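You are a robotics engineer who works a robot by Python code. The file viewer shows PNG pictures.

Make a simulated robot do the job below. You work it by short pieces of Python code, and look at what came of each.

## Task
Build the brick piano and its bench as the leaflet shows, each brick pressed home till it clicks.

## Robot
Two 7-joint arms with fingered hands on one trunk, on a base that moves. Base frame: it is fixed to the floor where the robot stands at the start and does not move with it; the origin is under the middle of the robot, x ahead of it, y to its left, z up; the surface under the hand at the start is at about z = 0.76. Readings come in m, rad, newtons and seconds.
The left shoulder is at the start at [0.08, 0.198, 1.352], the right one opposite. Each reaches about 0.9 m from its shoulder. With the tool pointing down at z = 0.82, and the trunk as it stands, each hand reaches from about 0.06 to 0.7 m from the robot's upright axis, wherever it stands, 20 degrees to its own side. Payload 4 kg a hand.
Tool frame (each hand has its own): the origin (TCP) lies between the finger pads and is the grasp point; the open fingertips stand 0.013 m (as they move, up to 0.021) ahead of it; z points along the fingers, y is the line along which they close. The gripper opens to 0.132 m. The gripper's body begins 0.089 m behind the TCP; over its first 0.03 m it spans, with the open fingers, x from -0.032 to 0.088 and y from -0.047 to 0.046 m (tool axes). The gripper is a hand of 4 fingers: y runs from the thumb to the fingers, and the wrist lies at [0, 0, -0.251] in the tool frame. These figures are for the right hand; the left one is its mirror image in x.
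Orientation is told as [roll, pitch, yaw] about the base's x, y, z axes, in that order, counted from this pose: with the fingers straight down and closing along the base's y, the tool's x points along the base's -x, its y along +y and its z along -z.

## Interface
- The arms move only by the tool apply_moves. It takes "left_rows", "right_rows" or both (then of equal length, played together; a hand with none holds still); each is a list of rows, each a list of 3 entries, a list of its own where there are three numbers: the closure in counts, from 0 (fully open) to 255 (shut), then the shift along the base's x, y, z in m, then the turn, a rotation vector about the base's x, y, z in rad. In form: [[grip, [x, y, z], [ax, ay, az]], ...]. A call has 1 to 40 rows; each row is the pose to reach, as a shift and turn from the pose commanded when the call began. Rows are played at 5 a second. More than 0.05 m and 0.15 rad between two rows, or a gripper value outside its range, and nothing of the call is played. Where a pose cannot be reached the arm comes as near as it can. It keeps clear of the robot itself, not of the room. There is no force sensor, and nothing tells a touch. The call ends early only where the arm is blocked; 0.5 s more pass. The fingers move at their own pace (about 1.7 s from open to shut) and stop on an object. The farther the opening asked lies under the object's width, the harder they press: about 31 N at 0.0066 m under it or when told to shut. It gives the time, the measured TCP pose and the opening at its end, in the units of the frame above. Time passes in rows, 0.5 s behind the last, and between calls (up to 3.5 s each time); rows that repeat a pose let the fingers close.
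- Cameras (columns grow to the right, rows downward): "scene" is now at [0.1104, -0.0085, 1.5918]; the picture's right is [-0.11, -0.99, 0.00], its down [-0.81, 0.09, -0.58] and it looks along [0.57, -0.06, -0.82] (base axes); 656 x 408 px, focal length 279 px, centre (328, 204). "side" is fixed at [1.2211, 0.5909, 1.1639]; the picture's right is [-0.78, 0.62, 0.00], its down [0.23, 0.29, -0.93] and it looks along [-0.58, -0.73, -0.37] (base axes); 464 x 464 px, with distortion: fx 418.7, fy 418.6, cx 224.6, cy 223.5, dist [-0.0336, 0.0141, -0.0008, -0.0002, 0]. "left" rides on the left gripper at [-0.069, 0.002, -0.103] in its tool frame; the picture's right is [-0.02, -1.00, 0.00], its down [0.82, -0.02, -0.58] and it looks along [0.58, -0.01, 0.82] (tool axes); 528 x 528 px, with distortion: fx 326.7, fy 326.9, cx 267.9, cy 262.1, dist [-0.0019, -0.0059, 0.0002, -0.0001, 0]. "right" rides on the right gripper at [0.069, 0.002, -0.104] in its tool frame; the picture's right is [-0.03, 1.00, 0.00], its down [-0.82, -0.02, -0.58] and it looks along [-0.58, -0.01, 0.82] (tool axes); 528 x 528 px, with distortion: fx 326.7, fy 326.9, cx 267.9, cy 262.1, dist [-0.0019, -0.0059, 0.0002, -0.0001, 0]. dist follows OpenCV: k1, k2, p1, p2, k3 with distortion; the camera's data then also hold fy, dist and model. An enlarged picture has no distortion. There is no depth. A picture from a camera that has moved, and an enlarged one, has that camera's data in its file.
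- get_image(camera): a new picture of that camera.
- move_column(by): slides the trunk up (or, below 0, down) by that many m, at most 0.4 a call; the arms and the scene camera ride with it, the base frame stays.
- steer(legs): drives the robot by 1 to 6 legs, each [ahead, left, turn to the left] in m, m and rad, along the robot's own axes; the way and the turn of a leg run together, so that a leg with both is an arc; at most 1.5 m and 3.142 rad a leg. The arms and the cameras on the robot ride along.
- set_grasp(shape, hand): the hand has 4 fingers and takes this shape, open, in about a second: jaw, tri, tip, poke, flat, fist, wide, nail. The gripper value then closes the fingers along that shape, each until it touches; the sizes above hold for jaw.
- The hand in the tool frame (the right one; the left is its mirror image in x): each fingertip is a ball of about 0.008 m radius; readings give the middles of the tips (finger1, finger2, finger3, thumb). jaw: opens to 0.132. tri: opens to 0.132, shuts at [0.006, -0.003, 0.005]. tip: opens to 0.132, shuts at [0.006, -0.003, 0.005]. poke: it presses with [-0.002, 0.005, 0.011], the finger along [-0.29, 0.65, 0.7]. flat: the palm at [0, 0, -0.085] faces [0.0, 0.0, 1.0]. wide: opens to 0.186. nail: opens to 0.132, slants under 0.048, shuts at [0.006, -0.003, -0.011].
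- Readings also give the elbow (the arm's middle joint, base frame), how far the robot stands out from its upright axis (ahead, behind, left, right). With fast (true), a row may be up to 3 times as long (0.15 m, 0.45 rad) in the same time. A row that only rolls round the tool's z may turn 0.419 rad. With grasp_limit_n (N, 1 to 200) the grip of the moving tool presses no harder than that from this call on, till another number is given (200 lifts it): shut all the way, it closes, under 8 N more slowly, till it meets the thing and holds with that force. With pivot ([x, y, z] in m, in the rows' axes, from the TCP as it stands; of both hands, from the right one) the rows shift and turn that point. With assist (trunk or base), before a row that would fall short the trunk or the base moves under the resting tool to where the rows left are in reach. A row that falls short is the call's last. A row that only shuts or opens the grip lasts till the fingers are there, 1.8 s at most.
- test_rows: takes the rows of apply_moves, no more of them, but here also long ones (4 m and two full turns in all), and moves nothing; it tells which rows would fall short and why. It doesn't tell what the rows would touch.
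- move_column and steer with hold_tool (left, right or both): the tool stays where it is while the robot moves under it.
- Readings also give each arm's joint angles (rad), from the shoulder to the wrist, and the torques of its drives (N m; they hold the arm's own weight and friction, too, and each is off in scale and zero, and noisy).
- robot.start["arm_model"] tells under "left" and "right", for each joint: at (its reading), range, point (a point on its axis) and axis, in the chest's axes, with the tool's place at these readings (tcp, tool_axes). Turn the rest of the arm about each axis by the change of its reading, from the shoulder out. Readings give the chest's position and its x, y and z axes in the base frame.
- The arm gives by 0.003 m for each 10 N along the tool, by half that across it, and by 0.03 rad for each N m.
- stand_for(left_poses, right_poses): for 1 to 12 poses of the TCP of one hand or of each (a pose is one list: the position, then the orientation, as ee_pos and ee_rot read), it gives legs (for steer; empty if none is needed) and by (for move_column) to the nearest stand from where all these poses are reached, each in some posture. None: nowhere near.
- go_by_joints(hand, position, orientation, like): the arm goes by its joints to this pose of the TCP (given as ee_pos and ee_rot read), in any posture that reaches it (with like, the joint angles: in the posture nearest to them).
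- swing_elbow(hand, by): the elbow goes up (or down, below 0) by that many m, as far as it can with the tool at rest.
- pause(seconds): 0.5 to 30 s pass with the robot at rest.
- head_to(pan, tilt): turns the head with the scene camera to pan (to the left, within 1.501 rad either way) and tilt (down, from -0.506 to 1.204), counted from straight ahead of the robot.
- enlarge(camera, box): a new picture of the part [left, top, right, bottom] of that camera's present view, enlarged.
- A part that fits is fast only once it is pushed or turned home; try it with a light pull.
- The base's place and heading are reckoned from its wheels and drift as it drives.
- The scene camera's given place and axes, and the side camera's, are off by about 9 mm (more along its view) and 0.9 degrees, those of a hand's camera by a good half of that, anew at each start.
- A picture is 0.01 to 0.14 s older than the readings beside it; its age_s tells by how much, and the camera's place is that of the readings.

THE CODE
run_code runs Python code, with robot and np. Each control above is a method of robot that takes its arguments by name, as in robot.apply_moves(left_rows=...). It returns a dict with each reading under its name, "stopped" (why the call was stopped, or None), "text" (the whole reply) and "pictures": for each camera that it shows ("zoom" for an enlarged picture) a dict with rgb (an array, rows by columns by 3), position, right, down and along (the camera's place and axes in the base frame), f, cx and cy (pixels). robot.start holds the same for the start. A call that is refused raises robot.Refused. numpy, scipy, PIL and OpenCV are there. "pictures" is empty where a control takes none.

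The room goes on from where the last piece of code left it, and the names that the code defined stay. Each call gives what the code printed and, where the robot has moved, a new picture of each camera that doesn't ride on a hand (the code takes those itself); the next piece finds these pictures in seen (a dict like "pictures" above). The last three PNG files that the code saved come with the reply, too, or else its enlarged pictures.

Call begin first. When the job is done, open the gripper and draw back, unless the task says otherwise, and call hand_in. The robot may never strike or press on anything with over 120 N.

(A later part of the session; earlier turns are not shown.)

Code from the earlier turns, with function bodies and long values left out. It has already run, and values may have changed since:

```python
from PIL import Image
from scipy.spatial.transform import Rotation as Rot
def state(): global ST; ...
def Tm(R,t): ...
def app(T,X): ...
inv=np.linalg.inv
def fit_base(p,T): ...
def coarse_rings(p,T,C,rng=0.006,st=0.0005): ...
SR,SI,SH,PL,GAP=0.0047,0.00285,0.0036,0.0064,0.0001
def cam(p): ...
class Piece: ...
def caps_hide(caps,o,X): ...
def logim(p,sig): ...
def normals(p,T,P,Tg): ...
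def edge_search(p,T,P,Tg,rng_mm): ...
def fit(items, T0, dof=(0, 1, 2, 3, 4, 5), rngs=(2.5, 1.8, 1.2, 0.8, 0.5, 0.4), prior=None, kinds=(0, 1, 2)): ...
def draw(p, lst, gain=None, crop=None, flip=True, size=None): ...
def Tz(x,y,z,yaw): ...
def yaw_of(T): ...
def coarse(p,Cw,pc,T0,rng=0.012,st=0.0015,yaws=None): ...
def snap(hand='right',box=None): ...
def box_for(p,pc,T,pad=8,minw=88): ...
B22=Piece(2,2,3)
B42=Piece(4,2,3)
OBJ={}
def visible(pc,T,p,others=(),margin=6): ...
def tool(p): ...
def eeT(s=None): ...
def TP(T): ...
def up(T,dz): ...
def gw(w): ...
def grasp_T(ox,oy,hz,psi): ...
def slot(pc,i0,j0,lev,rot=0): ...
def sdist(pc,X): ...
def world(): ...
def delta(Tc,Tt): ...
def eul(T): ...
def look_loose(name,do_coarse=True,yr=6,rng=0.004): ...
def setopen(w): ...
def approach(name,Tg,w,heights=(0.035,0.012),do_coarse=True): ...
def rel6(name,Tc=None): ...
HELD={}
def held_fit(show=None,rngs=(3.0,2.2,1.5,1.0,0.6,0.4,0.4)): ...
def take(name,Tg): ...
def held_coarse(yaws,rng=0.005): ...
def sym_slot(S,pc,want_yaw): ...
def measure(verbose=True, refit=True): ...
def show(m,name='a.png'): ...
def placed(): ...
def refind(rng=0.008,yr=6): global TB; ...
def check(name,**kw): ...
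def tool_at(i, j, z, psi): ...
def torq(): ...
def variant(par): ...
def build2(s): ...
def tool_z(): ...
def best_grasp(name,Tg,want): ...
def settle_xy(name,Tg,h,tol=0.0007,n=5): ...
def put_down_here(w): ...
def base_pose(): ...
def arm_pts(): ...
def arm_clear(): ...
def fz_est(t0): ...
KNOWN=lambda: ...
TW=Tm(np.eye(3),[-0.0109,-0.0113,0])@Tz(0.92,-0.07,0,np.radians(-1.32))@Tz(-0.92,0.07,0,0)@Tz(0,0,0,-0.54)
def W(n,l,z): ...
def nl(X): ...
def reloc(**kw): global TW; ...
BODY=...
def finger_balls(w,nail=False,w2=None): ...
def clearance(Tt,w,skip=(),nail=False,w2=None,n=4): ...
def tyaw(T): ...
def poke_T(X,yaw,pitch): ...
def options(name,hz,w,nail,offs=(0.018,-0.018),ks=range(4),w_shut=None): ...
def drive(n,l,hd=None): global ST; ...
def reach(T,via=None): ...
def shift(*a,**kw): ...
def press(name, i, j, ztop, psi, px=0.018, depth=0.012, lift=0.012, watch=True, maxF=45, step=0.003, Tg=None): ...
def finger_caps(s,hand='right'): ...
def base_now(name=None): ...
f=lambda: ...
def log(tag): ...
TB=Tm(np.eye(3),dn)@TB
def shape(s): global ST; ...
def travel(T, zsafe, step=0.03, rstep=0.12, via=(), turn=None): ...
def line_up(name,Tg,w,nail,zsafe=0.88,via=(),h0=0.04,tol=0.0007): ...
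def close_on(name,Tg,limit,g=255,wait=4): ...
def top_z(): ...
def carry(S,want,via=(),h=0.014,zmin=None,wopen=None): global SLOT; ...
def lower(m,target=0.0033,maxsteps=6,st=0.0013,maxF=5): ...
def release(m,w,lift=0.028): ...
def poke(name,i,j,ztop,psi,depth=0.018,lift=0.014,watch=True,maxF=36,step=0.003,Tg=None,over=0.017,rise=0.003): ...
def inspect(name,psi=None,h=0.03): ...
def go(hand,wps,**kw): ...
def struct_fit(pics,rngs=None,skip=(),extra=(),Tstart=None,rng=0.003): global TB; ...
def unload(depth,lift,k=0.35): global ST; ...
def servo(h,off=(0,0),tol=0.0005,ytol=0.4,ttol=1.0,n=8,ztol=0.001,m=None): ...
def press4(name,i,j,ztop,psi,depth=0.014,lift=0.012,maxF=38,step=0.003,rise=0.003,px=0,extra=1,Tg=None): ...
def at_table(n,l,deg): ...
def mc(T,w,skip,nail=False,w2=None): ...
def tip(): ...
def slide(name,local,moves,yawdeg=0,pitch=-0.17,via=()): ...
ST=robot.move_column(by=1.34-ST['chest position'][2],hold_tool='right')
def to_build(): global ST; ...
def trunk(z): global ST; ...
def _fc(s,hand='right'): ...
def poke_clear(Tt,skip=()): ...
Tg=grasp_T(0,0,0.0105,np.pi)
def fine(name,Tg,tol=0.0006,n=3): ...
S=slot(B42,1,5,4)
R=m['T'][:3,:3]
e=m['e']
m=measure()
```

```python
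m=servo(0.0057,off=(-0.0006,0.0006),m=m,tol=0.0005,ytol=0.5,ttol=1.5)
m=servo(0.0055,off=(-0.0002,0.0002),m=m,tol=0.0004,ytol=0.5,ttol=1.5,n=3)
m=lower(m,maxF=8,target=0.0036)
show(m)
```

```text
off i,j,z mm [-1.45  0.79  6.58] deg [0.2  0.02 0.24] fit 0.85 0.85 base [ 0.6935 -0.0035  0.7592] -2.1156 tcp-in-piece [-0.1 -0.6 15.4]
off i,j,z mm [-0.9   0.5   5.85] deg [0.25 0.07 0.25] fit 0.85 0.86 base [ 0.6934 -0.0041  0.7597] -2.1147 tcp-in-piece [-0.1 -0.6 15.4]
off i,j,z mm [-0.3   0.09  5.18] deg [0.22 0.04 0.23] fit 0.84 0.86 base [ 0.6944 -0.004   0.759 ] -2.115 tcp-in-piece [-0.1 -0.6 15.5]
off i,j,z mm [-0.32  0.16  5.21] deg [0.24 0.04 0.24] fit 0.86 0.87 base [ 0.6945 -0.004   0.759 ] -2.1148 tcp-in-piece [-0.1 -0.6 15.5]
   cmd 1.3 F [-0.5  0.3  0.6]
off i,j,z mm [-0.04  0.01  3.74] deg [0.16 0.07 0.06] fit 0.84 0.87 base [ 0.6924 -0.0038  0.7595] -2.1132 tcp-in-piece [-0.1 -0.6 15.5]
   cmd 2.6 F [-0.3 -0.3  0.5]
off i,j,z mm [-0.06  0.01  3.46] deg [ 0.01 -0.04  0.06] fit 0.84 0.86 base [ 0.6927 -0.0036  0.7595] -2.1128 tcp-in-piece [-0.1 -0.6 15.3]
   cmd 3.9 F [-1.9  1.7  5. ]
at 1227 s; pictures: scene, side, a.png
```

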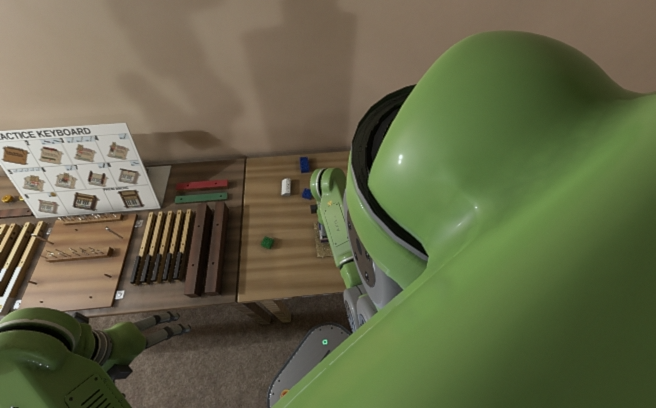

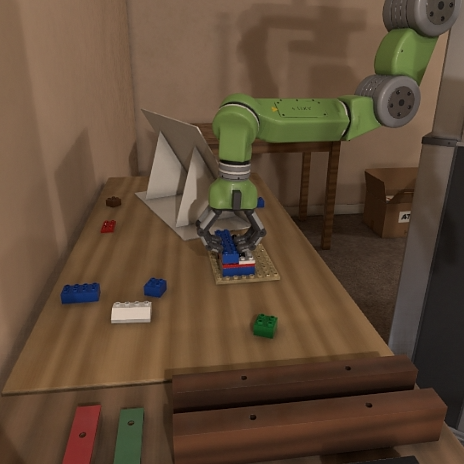

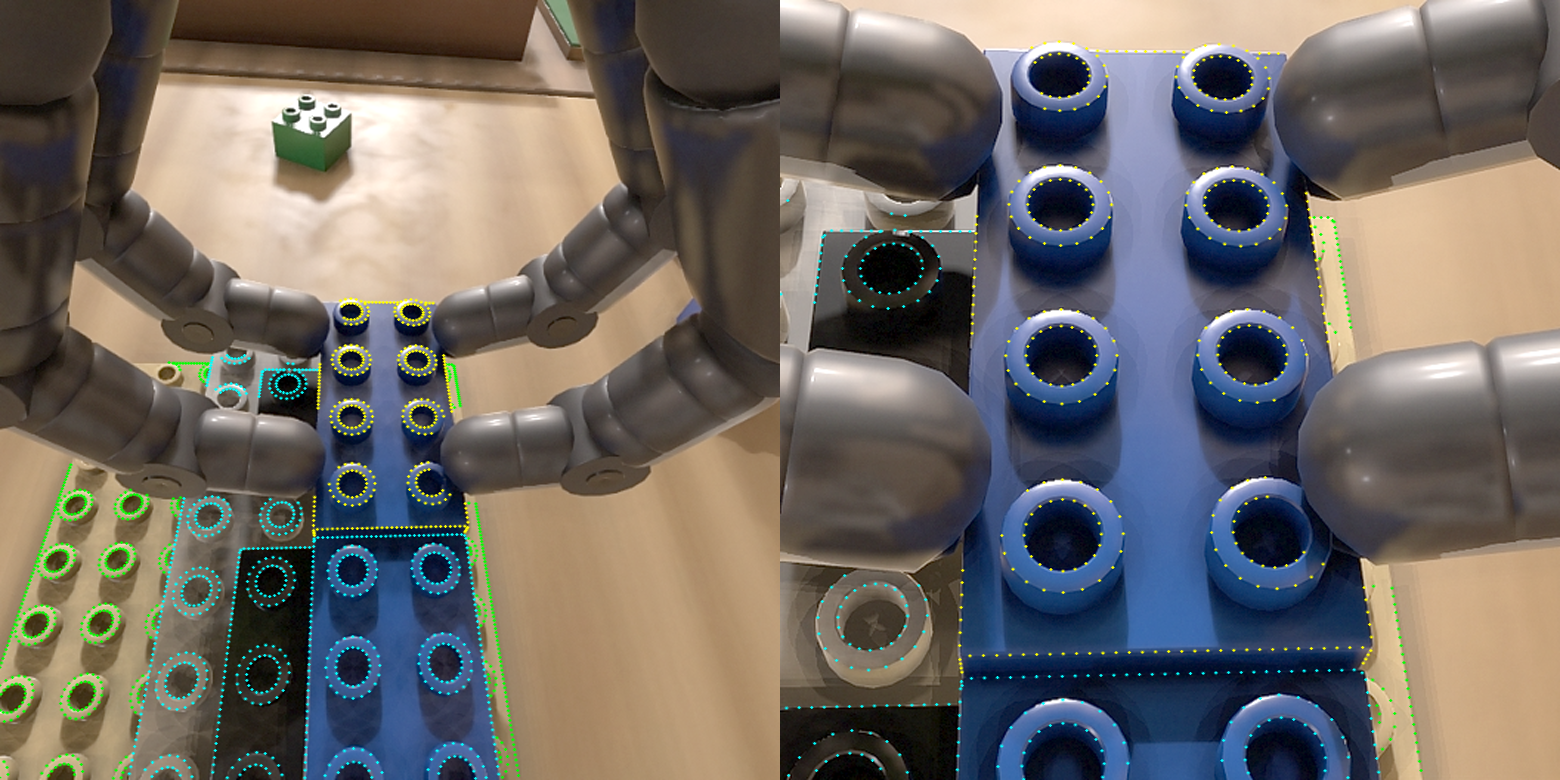

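```python
r=release(m,0.038)
press4('b24c',2.5,5.5,PL*8,np.pi/2,depth=0.024,maxF=46,Tg=Tz(0,0,0.002,0))
m=inspect('b24c')
```

```text
refind [ 0.6937 -0.0036  0.7592] -2.1084
b24c off i,j,z mm [ 0.17 -0.03  3.62] deg [-0.08 -0.34  0.02] fit 0.85 0.94 base [ 0.6936 -0.0036  0.76  ] -2.1141
   on-grid fit: z 3.44 deg [-0.06 -0.15 -0.  ] corner gaps [3.37 3.34 3.54 3.51] 0.92
press clearance [('b24b', 11.4), ('k2', 15.1), ('k3', 18.6), ('white', 18.8)]
press at 2.5 5.5 left [ 0.3  0.  -5.9] 0.86
   depth 0 F [-2.1 -0.3  6.4] tcp over top 22.1
   on-grid fit: z 4.78 deg [0.33 3.71 0.01] corner gaps [6.74 6.92 2.63 2.82] 0.66
   depth 3 F [-3.2 -1.5 10.9] tcp over top 20.7
   on-grid fit: z 4.2 deg [-0.08  3.46  0.  ] corner gaps [6.14 6.1  2.31 2.27] 0.67
   depth 6 F [-4.8  3.  23.4] tcp over top 20.3
   on-grid fit: z 2.8 deg [-0.29  0.94  0.  ] corner gaps [3.4  3.24 2.35 2.2 ] 0.91
   depth 9 F [-1.8  0.  20.6] tcp over top 19.8
   on-grid fit: z 1.84 deg [-3.57  1.43 -0.03] corner gaps [3.62 1.66 2.03 0.07] 0.78
   depth 12 F [-7.2  2.6 30. ] tcp over top 18.6
   on-grid fit: z 1.04 deg [-2.12  1.24 -0.01] corner gaps [ 2.31  1.14  0.93 -0.23] 0.75
   depth 15 F [-7.8  3.1 35.8] tcp over top 16.5
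   on-grid fit: z 0.16 deg [-0.23  0.6  -0.  ] corner gaps [ 0.56  0.43 -0.11 -0.24] 0.9
   depth 18 F [-8.6  4.1 41.3] tcp over top 16.3
   on-grid fit: z -0.05 deg [-0.19  0.25  0.  ] corner gaps [ 0.14  0.04 -0.13 -0.24] 0.86
   depth 21 F [-7.1  6.  48.3] tcp over top 16.1
   on-grid fit: z -0.09 deg [-0.19  0.19  0.  ] corner gaps [ 0.07 -0.04 -0.15 -0.25] 0.88
refind [ 0.6921 -0.0042  0.7592] -2.1174
baseplate n,l [0.6   0.362] 1.2
b24c off i,j,z mm [ 0.26 -0.    0.31] deg [-0.16 -0.16 -0.12] fit 0.9 0.92 base [ 0.6935 -0.0029  0.7596] -2.1121
   on-grid fit: z 0.01 deg [-0.15  0.11 -0.  ] corner gaps [ 0.11  0.03 -0.01 -0.09] 0.92
at 1255 s; pictures: scene, side, a.png
```

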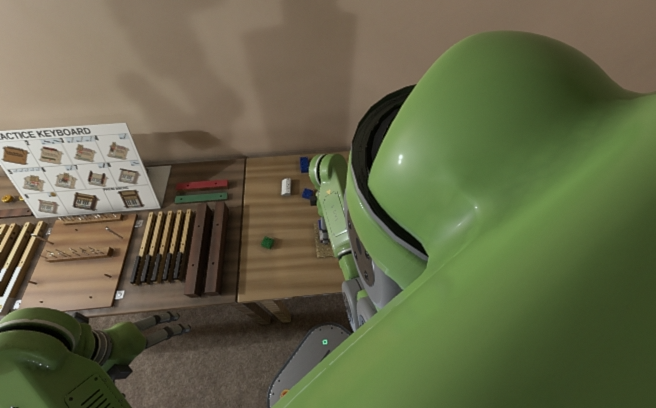

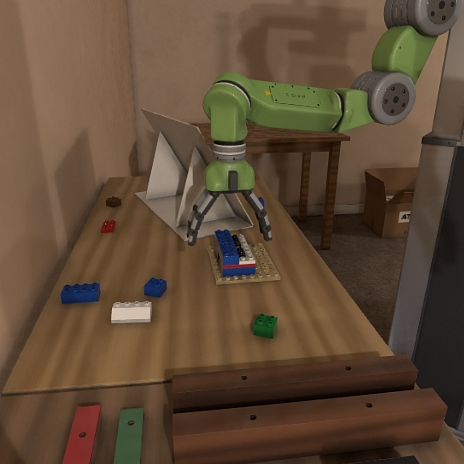

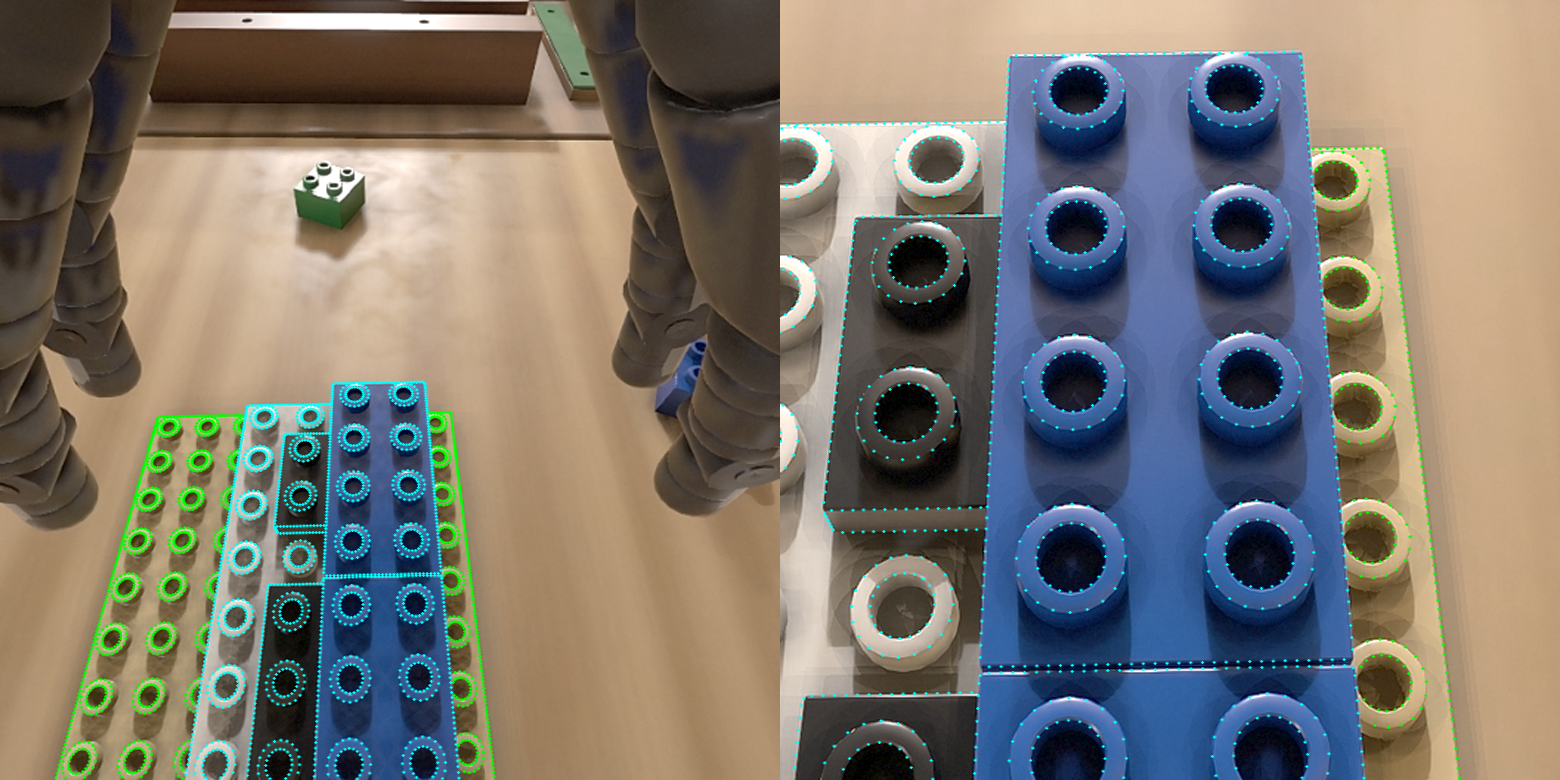

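```python
for nme in ('b22b','b22d'):
    print(nme,nl(OBJ[nme][1][:3,3]))
    options(nme,0.0205,0.042,False,offs=(0.018,),w_shut=0.0)
    for k in range(4):
        Tt=OBJ[nme][1]@grasp_T(0,0,0.0205,k*np.pi/2)@Tz(-0.018,0,0,0); print(k,tyaw(Tt),reach(Tt))
options('b24a',0.0205,0.042,False,offs=(0,),ks=(0,2))
print(ST['right_joint angles'],ST['chest position'])
```

```text
b22b [0.775 0.458]
0 0.018 67.2 [('table', 5.3), ('slope', 18.2), ('b24a', 39.0), ('base', 72.4)] [('table', 5.3), ('slope', 16.6)]
1 0.018 157.2 [('table', 5.3), ('slope', 15.7), ('base', 57.7), ('b24c', 66.0)] [('table', 5.3), ('slope', 30.9)]
2 0.018 -112.8 [('table', 5.3), ('slope', 53.3), ('b24a', 53.4), ('base', 53.8)] [('table', 5.3), ('slope', 52.3)]
3 0.018 -22.8 [('table', 5.3), ('slope', 15.7), ('b24a', 44.0), ('b24c', 88.3)] [('table', 5.3), ('slope', 32.2)]
0 67.2 every row is in reach
1 157.2 every row is in reach
2 -112.8 every row is in reach
3 -22.8 every row is in reach
b22d [0.492 0.003]
0 0.018 -1.0 [('table', 5.2), ('leaf', 43.9), ('base', 224.9), ('white', 242.5)] [('table', 5.2), ('leaf', 49.9)]
1 0.018 89.0 [('table', 5.2), ('leaf', 40.9), ('base', 236.7), ('white', 251.1)] [('table', 5.2), ('leaf', 55.5)]
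2 0.018 179.0 [('table', 5.2), ('leaf', 69.5), ('base', 228.4), ('white', 252.4)] [('table', 5.2), ('leaf', 69.5)]
3 0.018 -91.0 [('table', 5.2), ('leaf', 52.1), ('base', 232.4), ('white', 245.7)] [('table', 5.2), ('leaf', 67.6)]
0 -1.0 right hand would fall short: row 11 (row 11: joint 1 at its end (1 is at the shoulder); short by 0.015 m and 0.052 rad; no clear posture reaches the last pose from here; it does with the base -0.071 m ahead and 0.071 to the left; 
1 89.0 right hand would fall short: row 9 (row 9: joint 1 at its end (1 is at the shoulder); short by 0.021 m and 0.0 rad; no clear posture reaches the last pose from here; it does with the base 0.071 m ahead and 0.071 to the left; it do
2 179.0 right hand would fall short: row 10, 11 (row 10: joint 1 at its end (1 is at the shoulder); short by 0.015 m and 0.052 rad; no clear posture reaches the last pose from here; it does with the base 0.071 m ahead and 0.071 to the lef
3 -91.0 right hand would fall short: row 13, 14, 15, 16, 17, 18, 19, 20, 21 (row 13: joint 3, 7 at its end (1 is at the shoulder); short by 0.008 m and 0.052 rad; no clear posture reaches the last pose from here; it does with the base 0.1
0 0 -178.5 [('wall', -32.1), ('table', 5.3), ('slope', 40.2), ('b22b', 89.4)] 
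2 0 1.5 [('wall', 0.1), ('table', 5.3), ('slope', 40.2), ('b22b', 89.4)] 
[0.648, -0.403, 0.579, 1.518, 2.429, 2.087, -0.574] [0.3299, 0.2998, 1.4088]
at 1255 s; pictures: scene, side
```

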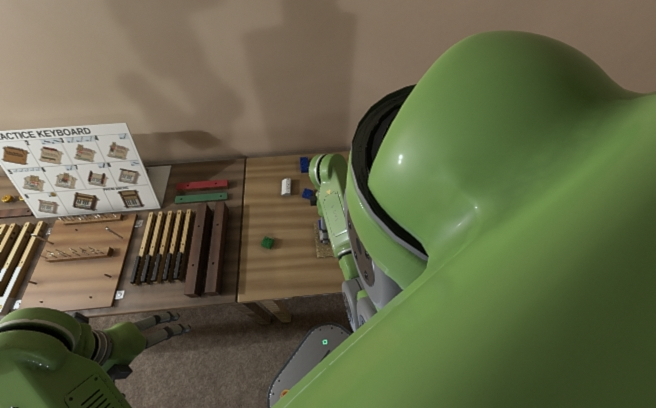

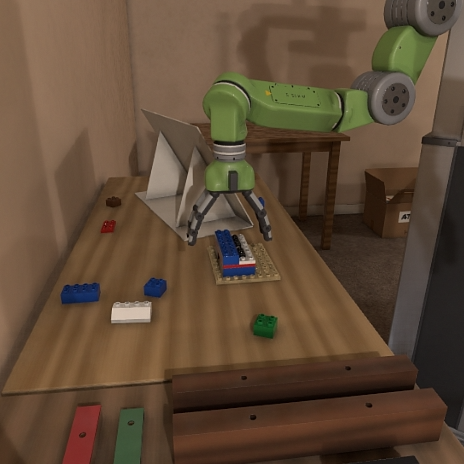

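```python
Tg=grasp_T(0,0,0.0205,3*np.pi/2)@Tz(-0.018,0,0,0)
r=line_up('b22b',Tg,0.042,False,zsafe=0.88)
fine('b22b',Tg,tol=0.0009)
p=snap(); Image.fromarray(draw(p,[(pc_,inv(cam(p))@T_,(255,255,0)) for k,(pc_,T_) in world().items()],size=900)).save('r.png')
```

```text
b22b [ 0.8921 -0.0185  0.7593] 0.611 {'n': 356, 'inl': 0.96, 'med': 0.035}
b22b [ 0.8929 -0.0194  0.7594] 0.612 {'n': 355, 'inl': 0.97, 'med': 0.028}
arm axis to leaflet 0.225 seg 4 pts(n,l,z) [[0.329, 0.346, 1.407], [0.393, 0.361, 1.253], [0.5, 0.386, 1.121], [0.791, 0.454, 1.049]]
clearance [('table', 5.5), ('slope', 15.9), ('b24a', 41.9), ('b24c', 89.4)]
b22b [ 0.893  -0.0184  0.7592] 0.6117 {'n': 355, 'inl': 0.91, 'med': 0.059}
b22b [ 0.8924 -0.0193  0.7594] 0.6107 {'n': 355, 'inl': 0.92, 'med': 0.057}
left [-0.1  0.1 -0.9] [-1. -7.  1.]
b22b [ 0.8921 -0.0193  0.7595] 0.6111 {'n': 355, 'inl': 0.96, 'med': 0.035}
at grasp [ 1.  -0.   0.2]
b22b [ 0.8921 -0.0192  0.7595] 0.6112 {'n': 355, 'inl': 0.97, 'med': 0.031}
  fine [ 0.71  0.01 -0.01] [-0.01 -0.39  0.09]
at 1270 s; pictures: scene, side, r.png
```

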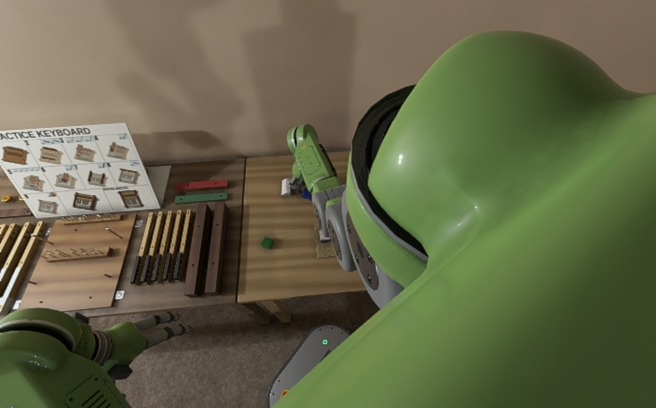

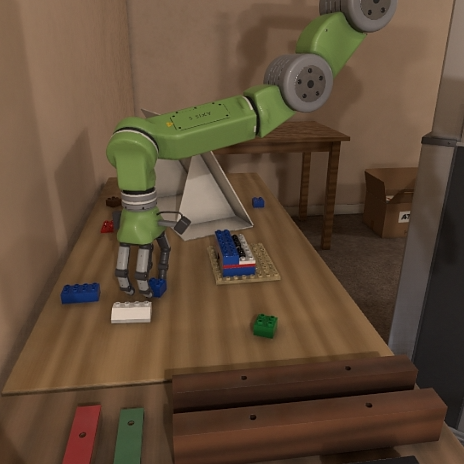

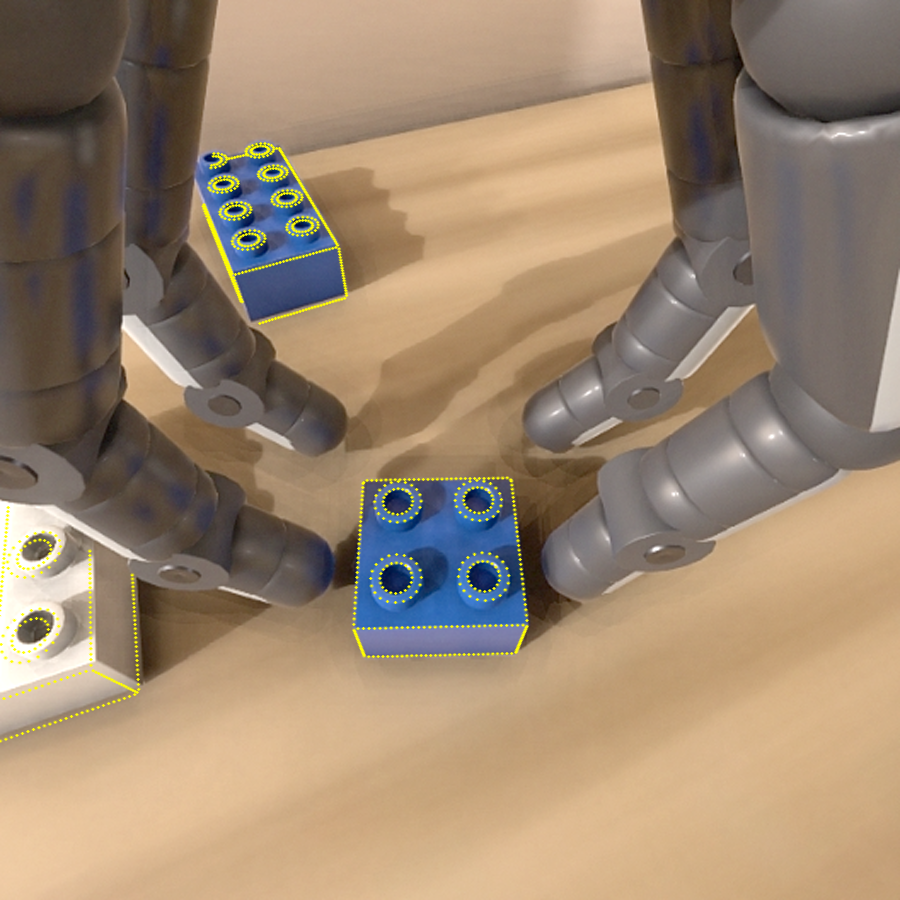

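```python
r=close_on('b22b',Tg,10,wait=5)
assert abs(inv(HELD['T'])[2,3]-0.0205)<0.003
S=slot(B22,1,5,7)
m=carry(S,1,wopen=0.042,h=0.014)
```

```text
shut 0.019 [[0.0179, 0.021, 0.0047], [-0.018, 0.0045, 0.0035], [-0.0174, -0.0065, 0.0043], [0.0182, -0.022, 0.0053]]
held: tool in piece mm [ -0.25 -17.67  19.55] deg [ -0.37  -0.05 -90.  ] {'n': 331, 'inl': 0.96, 'med': 0.029} w 0.019
held: tool in piece mm [ -0.26 -17.67  19.56] deg [ -0.41  -0.06 -90.01] {'n': 331, 'inl': 0.96, 'med': 0.027} w 0.019
held: tool in piece mm [ -0.26 -17.65  19.6 ] deg [ -0.49  -0.08 -90.02] {'n': 331, 'inl': 0.95, 'med': 0.026} w 0.019
held: tool in piece mm [ -0.3  -17.63  19.66] deg [ -0.61  -0.06 -90.09] {'n': 330, 'inl': 0.97, 'med': 0.027} w 0.019
held: tool in piece mm [ -0.3  -17.63  19.65] deg [ -0.61  -0.06 -90.08] {'n': 330, 'inl': 0.96, 'med': 0.027} w 0.019
underside over table mm 12.0
place yaw 1.4
held: tool in piece mm [ -0.67 -17.59  19.85] deg [  0.01  -0.19 -90.07] {'n': 327, 'inl': 0.95, 'med': 0.02} w 0.0191
refind [ 0.6925 -0.0029  0.7592] -2.1121
off i,j,z mm [-0.72  0.32 30.31] deg [-0.02 -0.51  0.21] fit 0.86 0.94 base [ 0.6925 -0.0031  0.76  ] -2.1138 tcp-in-piece [ -0.7 -17.6  19.9]
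clearance held [('b24c', 3.8), ('k2', 18.4), ('b24b', 22.1), ('white', 22.8)] open [('b24c', 4.6), ('b24b', 17.8), ('k2', 19.1), ('red4', 23.2)]
off i,j,z mm [-0.4  -0.57 13.  ] deg [-0.05 -0.22  0.19] fit 0.87 0.96 base [ 0.6933 -0.0039  0.7598] -2.114 tcp-in-piece [ -0.7 -17.6  19.9]
at 1284 s; pictures: scene, side, a.png
```

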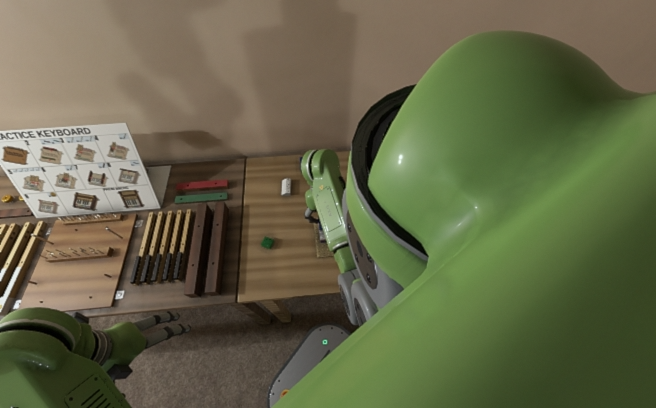

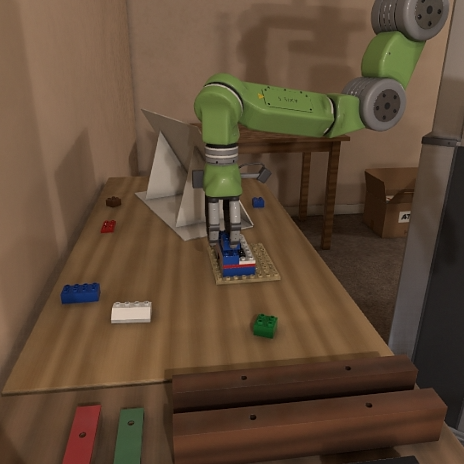

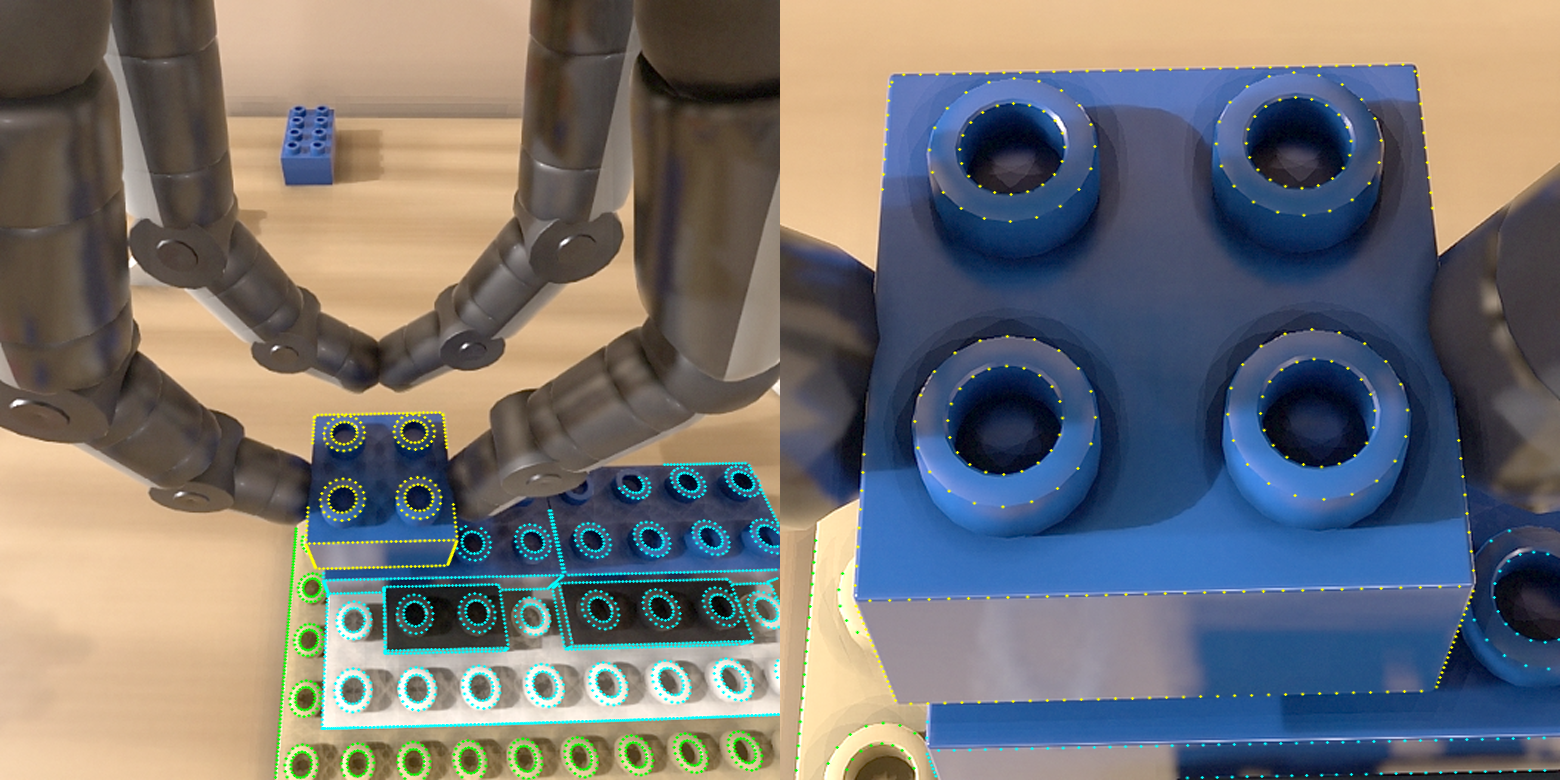

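```python
m=servo(0.006,m=m,tol=0.0004,ytol=0.5,ttol=1.0)
m=lower(m,maxF=10,target=0.0035)
assert m['e'][2]<0.0039 and np.hypot(*m['e'][:2])<0.0006
r=release(m,0.043)
```

```text
off i,j,z mm [-0.08  0.1   6.24] deg [-0.01 -0.22  0.18] fit 0.87 0.96 base [ 0.6935 -0.0042  0.7595] -2.1132 tcp-in-piece [ -0.6 -17.6  19.9]
off i,j,z mm [ 0.09 -0.34  5.02] deg [-0.03 -0.22  0.15] fit 0.84 0.95 base [ 0.6926 -0.0022  0.7584] -2.1135 tcp-in-piece [ -0.7 -17.6  19.9]
   cmd 1.3 F [-4.2  1.1  4.6]
off i,j,z mm [0.12 0.2  3.57] deg [ 0.78 -0.15 -0.04] fit 0.87 0.96 base [ 0.6928 -0.0037  0.7591] -2.1107 tcp-in-piece [ -0.7 -17.6  19.6]
   cmd 2.6 F [-2.5  1.4  3.9]
off i,j,z mm [0.12 0.21 3.18] deg [ 0.31 -0.26 -0.06] fit 0.87 0.96 base [ 0.6926 -0.0032  0.7602] -2.1079 tcp-in-piece [ -0.6 -17.6  19.4]
   cmd 3.9 F [-4.7  1.4  8.1]
refind [ 0.6916 -0.0022  0.7592] -2.1166
b22b off i,j,z mm [0.1  0.18 3.81] deg [-1.87 -0.04 -0.04] fit 0.87 0.96 base [ 0.6916 -0.0022  0.7598] -2.1111
   on-grid fit: z 4.07 deg [ 2.08 -0.22 -0.01] corner gaps [3.44 4.58 3.56 4.7 ] 0.95
at 1291 s; pictures: scene, side, a.png
```

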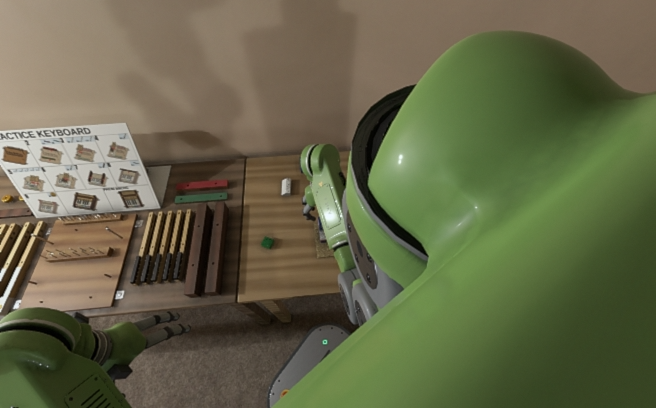

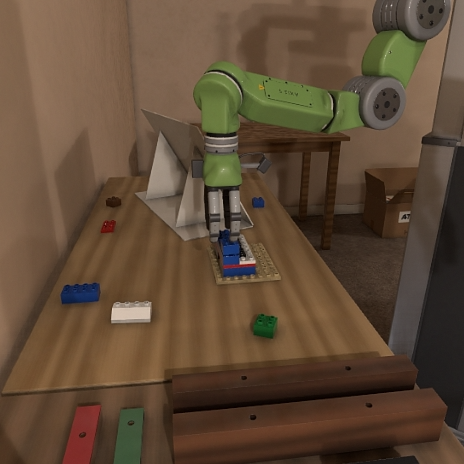

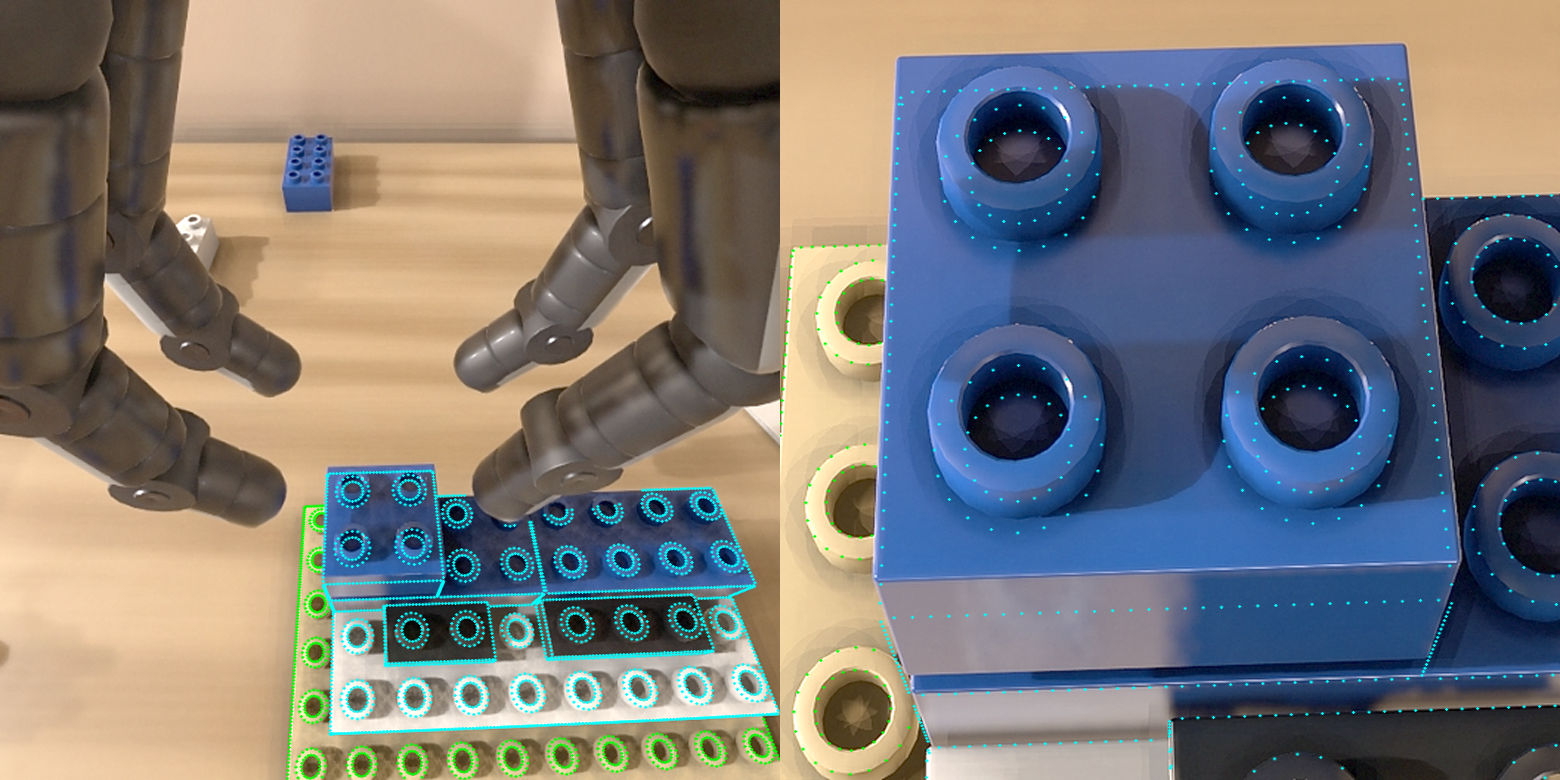

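```python
press4('b22b',1.5,5.5,PL*11,0,depth=0.018,maxF=30,px=0.018,Tg=Tz(0,0,0.002,0))
m=inspect('b22b')
```

```text
press clearance [('b24c', 19.5), ('k2', 30.5), ('white', 36.1), ('red3', 38.7)]
press at 1.5 5.5 left [ 0.1  0.7 -8.5] 0.85
   depth 0 F [-3.3  1.7  8.4] tcp over top 20.7
   on-grid fit: z 3.69 deg [-0.76  0.67  0.  ] corner gaps [4.08 3.66 3.71 3.29] 0.84
   depth 3 F [-4.3  4.1 11.8] tcp over top 20.1
   on-grid fit: z 2.33 deg [-3.41  0.2   0.  ] corner gaps [3.32 1.45 3.21 1.34] 0.68
   depth 6 F [-3.4  2.7 14.6] tcp over top 18.1
   on-grid fit: z 0.84 deg [-1.96  0.34  0.  ] corner gaps [1.47 0.39 1.28 0.21] 0.82
   depth 9 F [-3.1  0.6 17.6] tcp over top 18.2
   on-grid fit: z 0.26 deg [-0.42  0.03  0.  ] corner gaps [0.39 0.15 0.37 0.14] 0.87
   depth 12 F [-3.2  1.4 25.5] tcp over top 17.7
   on-grid fit: z -0.03 deg [ 0.35  0.05 -0.  ] corner gaps [-0.11  0.08 -0.14  0.05] 0.85
refind [ 0.6919 -0.0026  0.7592] -2.1053
baseplate n,l [0.599 0.364] 1.9
b22b off i,j,z mm [ 0.05  0.1  -0.02] deg [-0.21 -0.   -0.17] fit 0.86 0.96 base [ 0.6908 -0.0022  0.7604] -2.1056
   on-grid fit: z 0.1 deg [ 0.35 -0.16 -0.  ] corner gaps [-0.04  0.15  0.05  0.24] 0.96
at 1305 s; pictures: scene, side, a.png
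```

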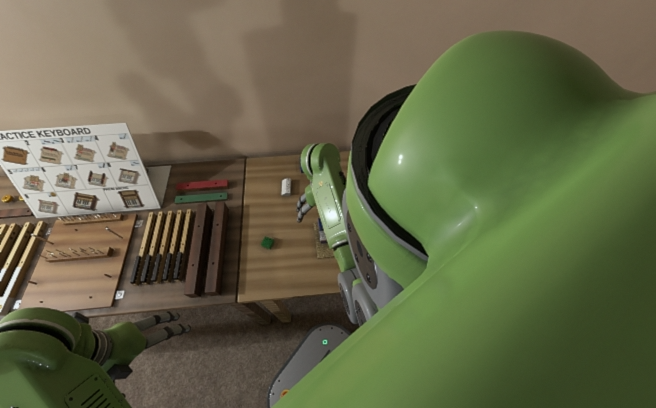

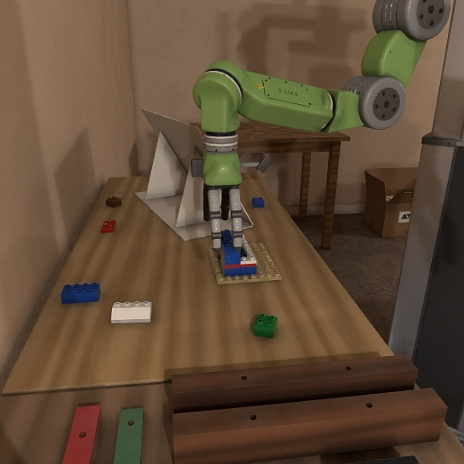

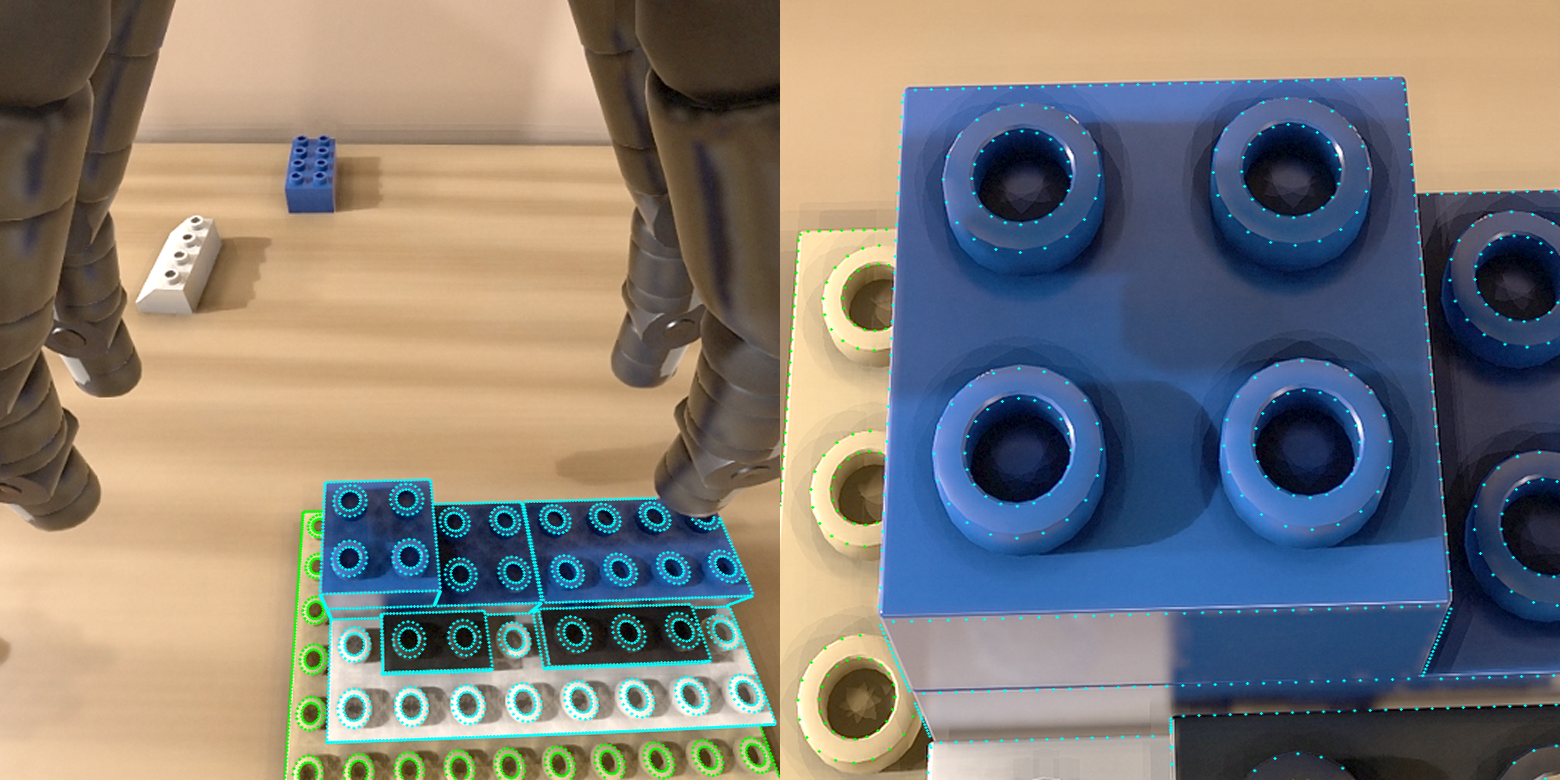

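```python
print(BODY.min(0),BODY.max(0)); 
zs=np.unique(BODY[:,2].round(3)); print([(float(z),float(BODY[np.isclose(BODY[:,2],z,atol=0.001),0].min().round(3))) for z in zs][:30])
def lean(a): return Tm(Rot.from_euler('y',a).as_matrix(),[0,0,0])
for a in (0,0.08,-0.08,0.12,-0.12):
    Tg=grasp_T(0,0,0.0195,np.pi)@Tz(0.004,0,0,0)@lean(a); Tt=OBJ['b24a'][1]@Tg
    wr=app(Tt,[0,0,-0.251]); print(a,nl(Tt[:3,3]),'wrist',nl(wr),clearance(Tt,0.042,skip=['b24a'],n=3))
print(ST['left_ee_pos'],nl(np.array(ST['left_ee_pos'])),ST['left_ee_rot'])
```

```text
[-0.06   -0.0544 -0.25  ] [ 0.092   0.0544 -0.089 ]
[(-0.25, -0.053), (-0.16, -0.06), (-0.15, -0.035), (-0.13, 0.092), (-0.11, -0.06), (-0.09, -0.035), (-0.089, -0.035)]
0 [0.905 0.462] wrist [0.905 0.462] [('wall', 4.1), ('table', 4.3), ('slope', 36.2)]
0.08 [0.905 0.462] wrist [0.925 0.462] [('wall', -8.6), ('table', 2.7), ('slope', 37.4)]
-0.08 [0.905 0.462] wrist [0.885 0.461] [('table', 2.7), ('wall', 13.1), ('slope', 35.3)]
0.12 [0.905 0.462] wrist [0.935 0.463] [('wall', -18.3), ('table', 1.9), ('slope', 38.0)]
-0.12 [0.905 0.462] wrist [0.875 0.461] [('table', 1.9), ('wall', 17.7), ('slope', 34.8)]
[0.6524, 0.5195, 1.0133] [0.285 0.783] [0.001, -0.002, 0.24]
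at 1305 s; pictures: none, as the robot has not moved
```

```python
Tg=grasp_T(0,0,0.0195,np.pi)@Tz(0.004,0,0,0)@lean(-0.1); Tt=OBJ['b24a'][1]@Tg
setopen(0.042)
travel(Tm(Tt[:3,:3],W(0.78,0.46,0.88)),0.88)
trunk(1.28); arm_clear()
print(reach(up(Tt,0.04))); print(reach(Tt,via=up(Tt,0.04)))
```

```text
chest 1.3219 None
arm axis to leaflet 0.231 seg 4 pts(n,l,z) [[0.33, 0.345, 1.322], [0.352, 0.351, 1.156], [0.472, 0.382, 1.036], [0.754, 0.456, 1.133]]
every row is in reach
every row is in reach
at 1316 s; pictures: scene, side
```

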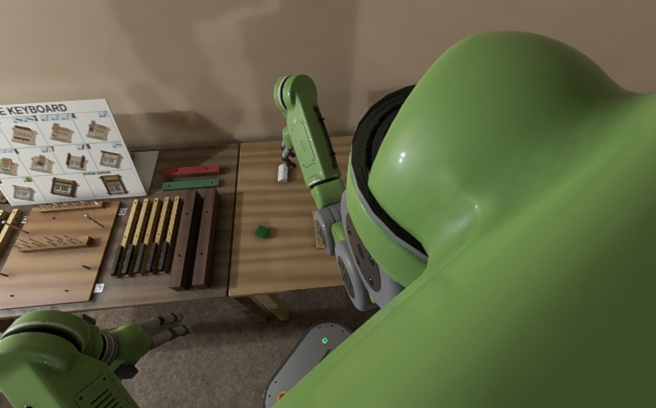

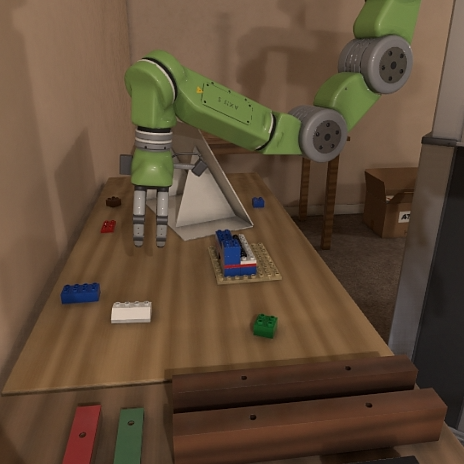

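```python
p,z,T=look_loose('b24a'); print(nl(T[:3,3]))
r=line_up('b24a',Tg,0.042,False,zsafe=0.84)
fine('b24a',Tg,tol=0.001)
p=snap(); Image.fromarray(draw(p,[(pc_,inv(cam(p))@T_,(255,255,0)) for k,(pc_,T_) in world().items()],size=800)).save('r.png')
```

```text
b24a [ 1.0061 -0.0858  0.7593] 2.6007 {'n': 569, 'inl': 0.95, 'med': 0.044}
[0.908 0.462]
b24a [ 1.0084 -0.0857  0.7593] 2.5998 {'n': 571, 'inl': 0.94, 'med': 0.042}
b24a [ 1.0074 -0.0857  0.7594] 2.5992 {'n': 567, 'inl': 0.94, 'med': 0.042}
arm axis to leaflet 0.221 seg 3 pts(n,l,z) [[0.329, 0.346, 1.321], [0.445, 0.371, 1.202], [0.584, 0.4, 1.105], [0.879, 0.463, 1.049]]
clearance [('table', 2.5), ('wall', 14.6), ('slope', 35.6), ('b22b', 165.3)]
b24a [ 1.0072 -0.0848  0.7595] 2.5991 {'n': 563, 'inl': 0.94, 'med': 0.029}
b24a [ 1.0074 -0.0845  0.7597] 2.6005 {'n': 563, 'inl': 0.93, 'med': 0.043}
left [-0.1  0.3 -0.7] [-4.  5.  8.]
b24a [ 1.0072 -0.0856  0.7599] 2.5986 {'n': 563, 'inl': 0.96, 'med': 0.031}
at grasp [-0.1 -0.1  0.4]
b24a [ 1.0072 -0.0856  0.7599] 2.5988 {'n': 563, 'inl': 0.97, 'med': 0.029}
  fine [-0.23 -0.1   0.36] [-0.2   0.2   0.43]
at 1324 s; pictures: scene, side, r.png
```

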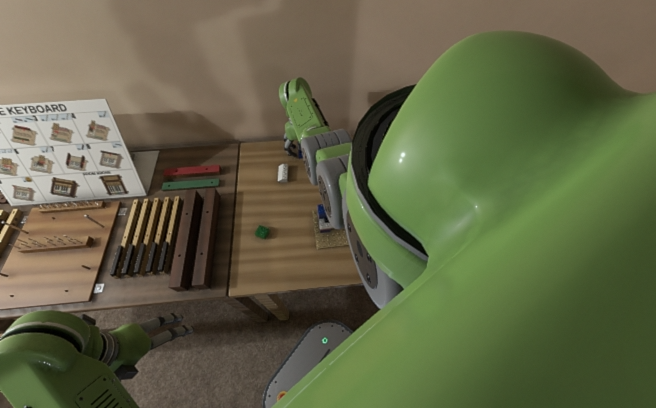

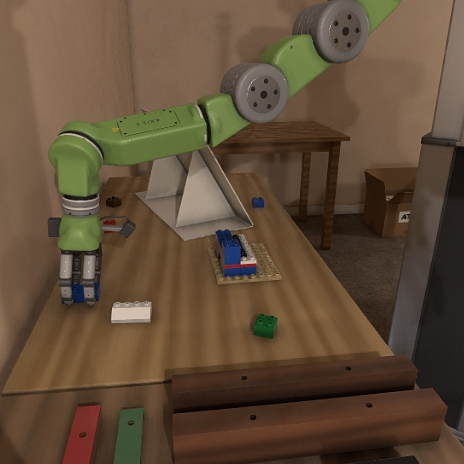

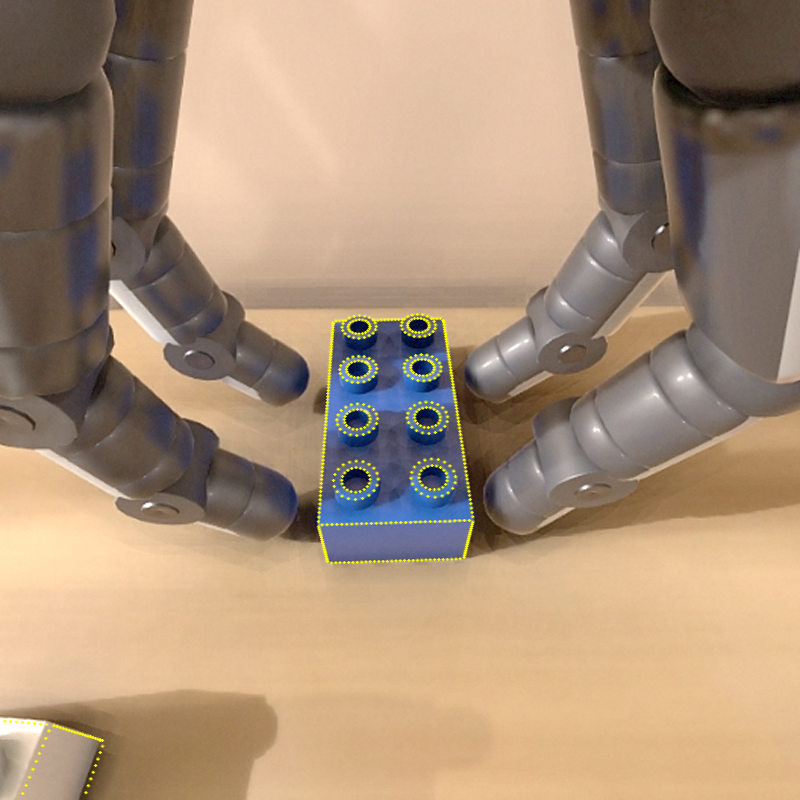

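```python
r=close_on('b24a',Tg,10,wait=5)
assert abs(inv(HELD['T'])[2,3]-0.0195)<0.003
shift(TW[:3,:3]@np.array([-0.02,0,0.03]),step=0.01)
travel(Tm(eeT()[:3,:3],W(0.76,0.44,0.89)),0,step=0.02)
trunk(1.45); held_fit()
S=slot(B42,3,5,7)
for k in (0,2):
    Tt=TB@S@Tz(0,0,0.0033,k*np.pi/2)@inv(HELD['T']); print(tyaw(Tt),reach(up(Tt,0.03)),clearance(Tt,0.042,skip=['b24a']))
```

```text
shut 0.0296 [[0.0177, 0.02, 0.0051], [-0.0179, 0.0219, 0.0048], [-0.0178, -0.0204, 0.0058], [0.0179, -0.0228, 0.0049]]
held: tool in piece mm [ 3.47  0.19 18.38] deg [ -0.18  -5.7  178.7 ] {'n': 528, 'inl': 0.96, 'med': 0.036} w 0.0296
held: tool in piece mm [ 3.57  0.18 18.47] deg [ -0.15  -5.6  178.69] {'n': 528, 'inl': 0.97, 'med': 0.031} w 0.0296
held: tool in piece mm [ 3.59  0.17 18.49] deg [ -0.1   -5.6  178.68] {'n': 528, 'inl': 0.95, 'med': 0.035} w 0.0296
held: tool in piece mm [ 3.65  0.17 18.57] deg [ -0.09  -5.56 178.68] {'n': 528, 'inl': 0.96, 'med': 0.029} w 0.0296
held: tool in piece mm [ 3.65  0.17 18.57] deg [ -0.09  -5.55 178.68] {'n': 528, 'inl': 0.96, 'med': 0.029} w 0.0296
underside over table mm 11.6
chest 1.4226 None
held: tool in piece mm [ 3.77  0.48 18.73] deg [  0.64  -5.84 178.91] {'n': 524, 'inl': 0.96, 'med': 0.029} w 0.0294
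90.7 every row is in reach [('k3', 7.1), ('k2', 11.5), ('b24b', 11.6), ('b22b', 13.2)]
-89.3 every row is in reach [('k2', 6.4), ('b22b', 9.0), ('k3', 10.3), ('b24c', 11.6)]
at 1341 s; pictures: scene, side, a.png
```

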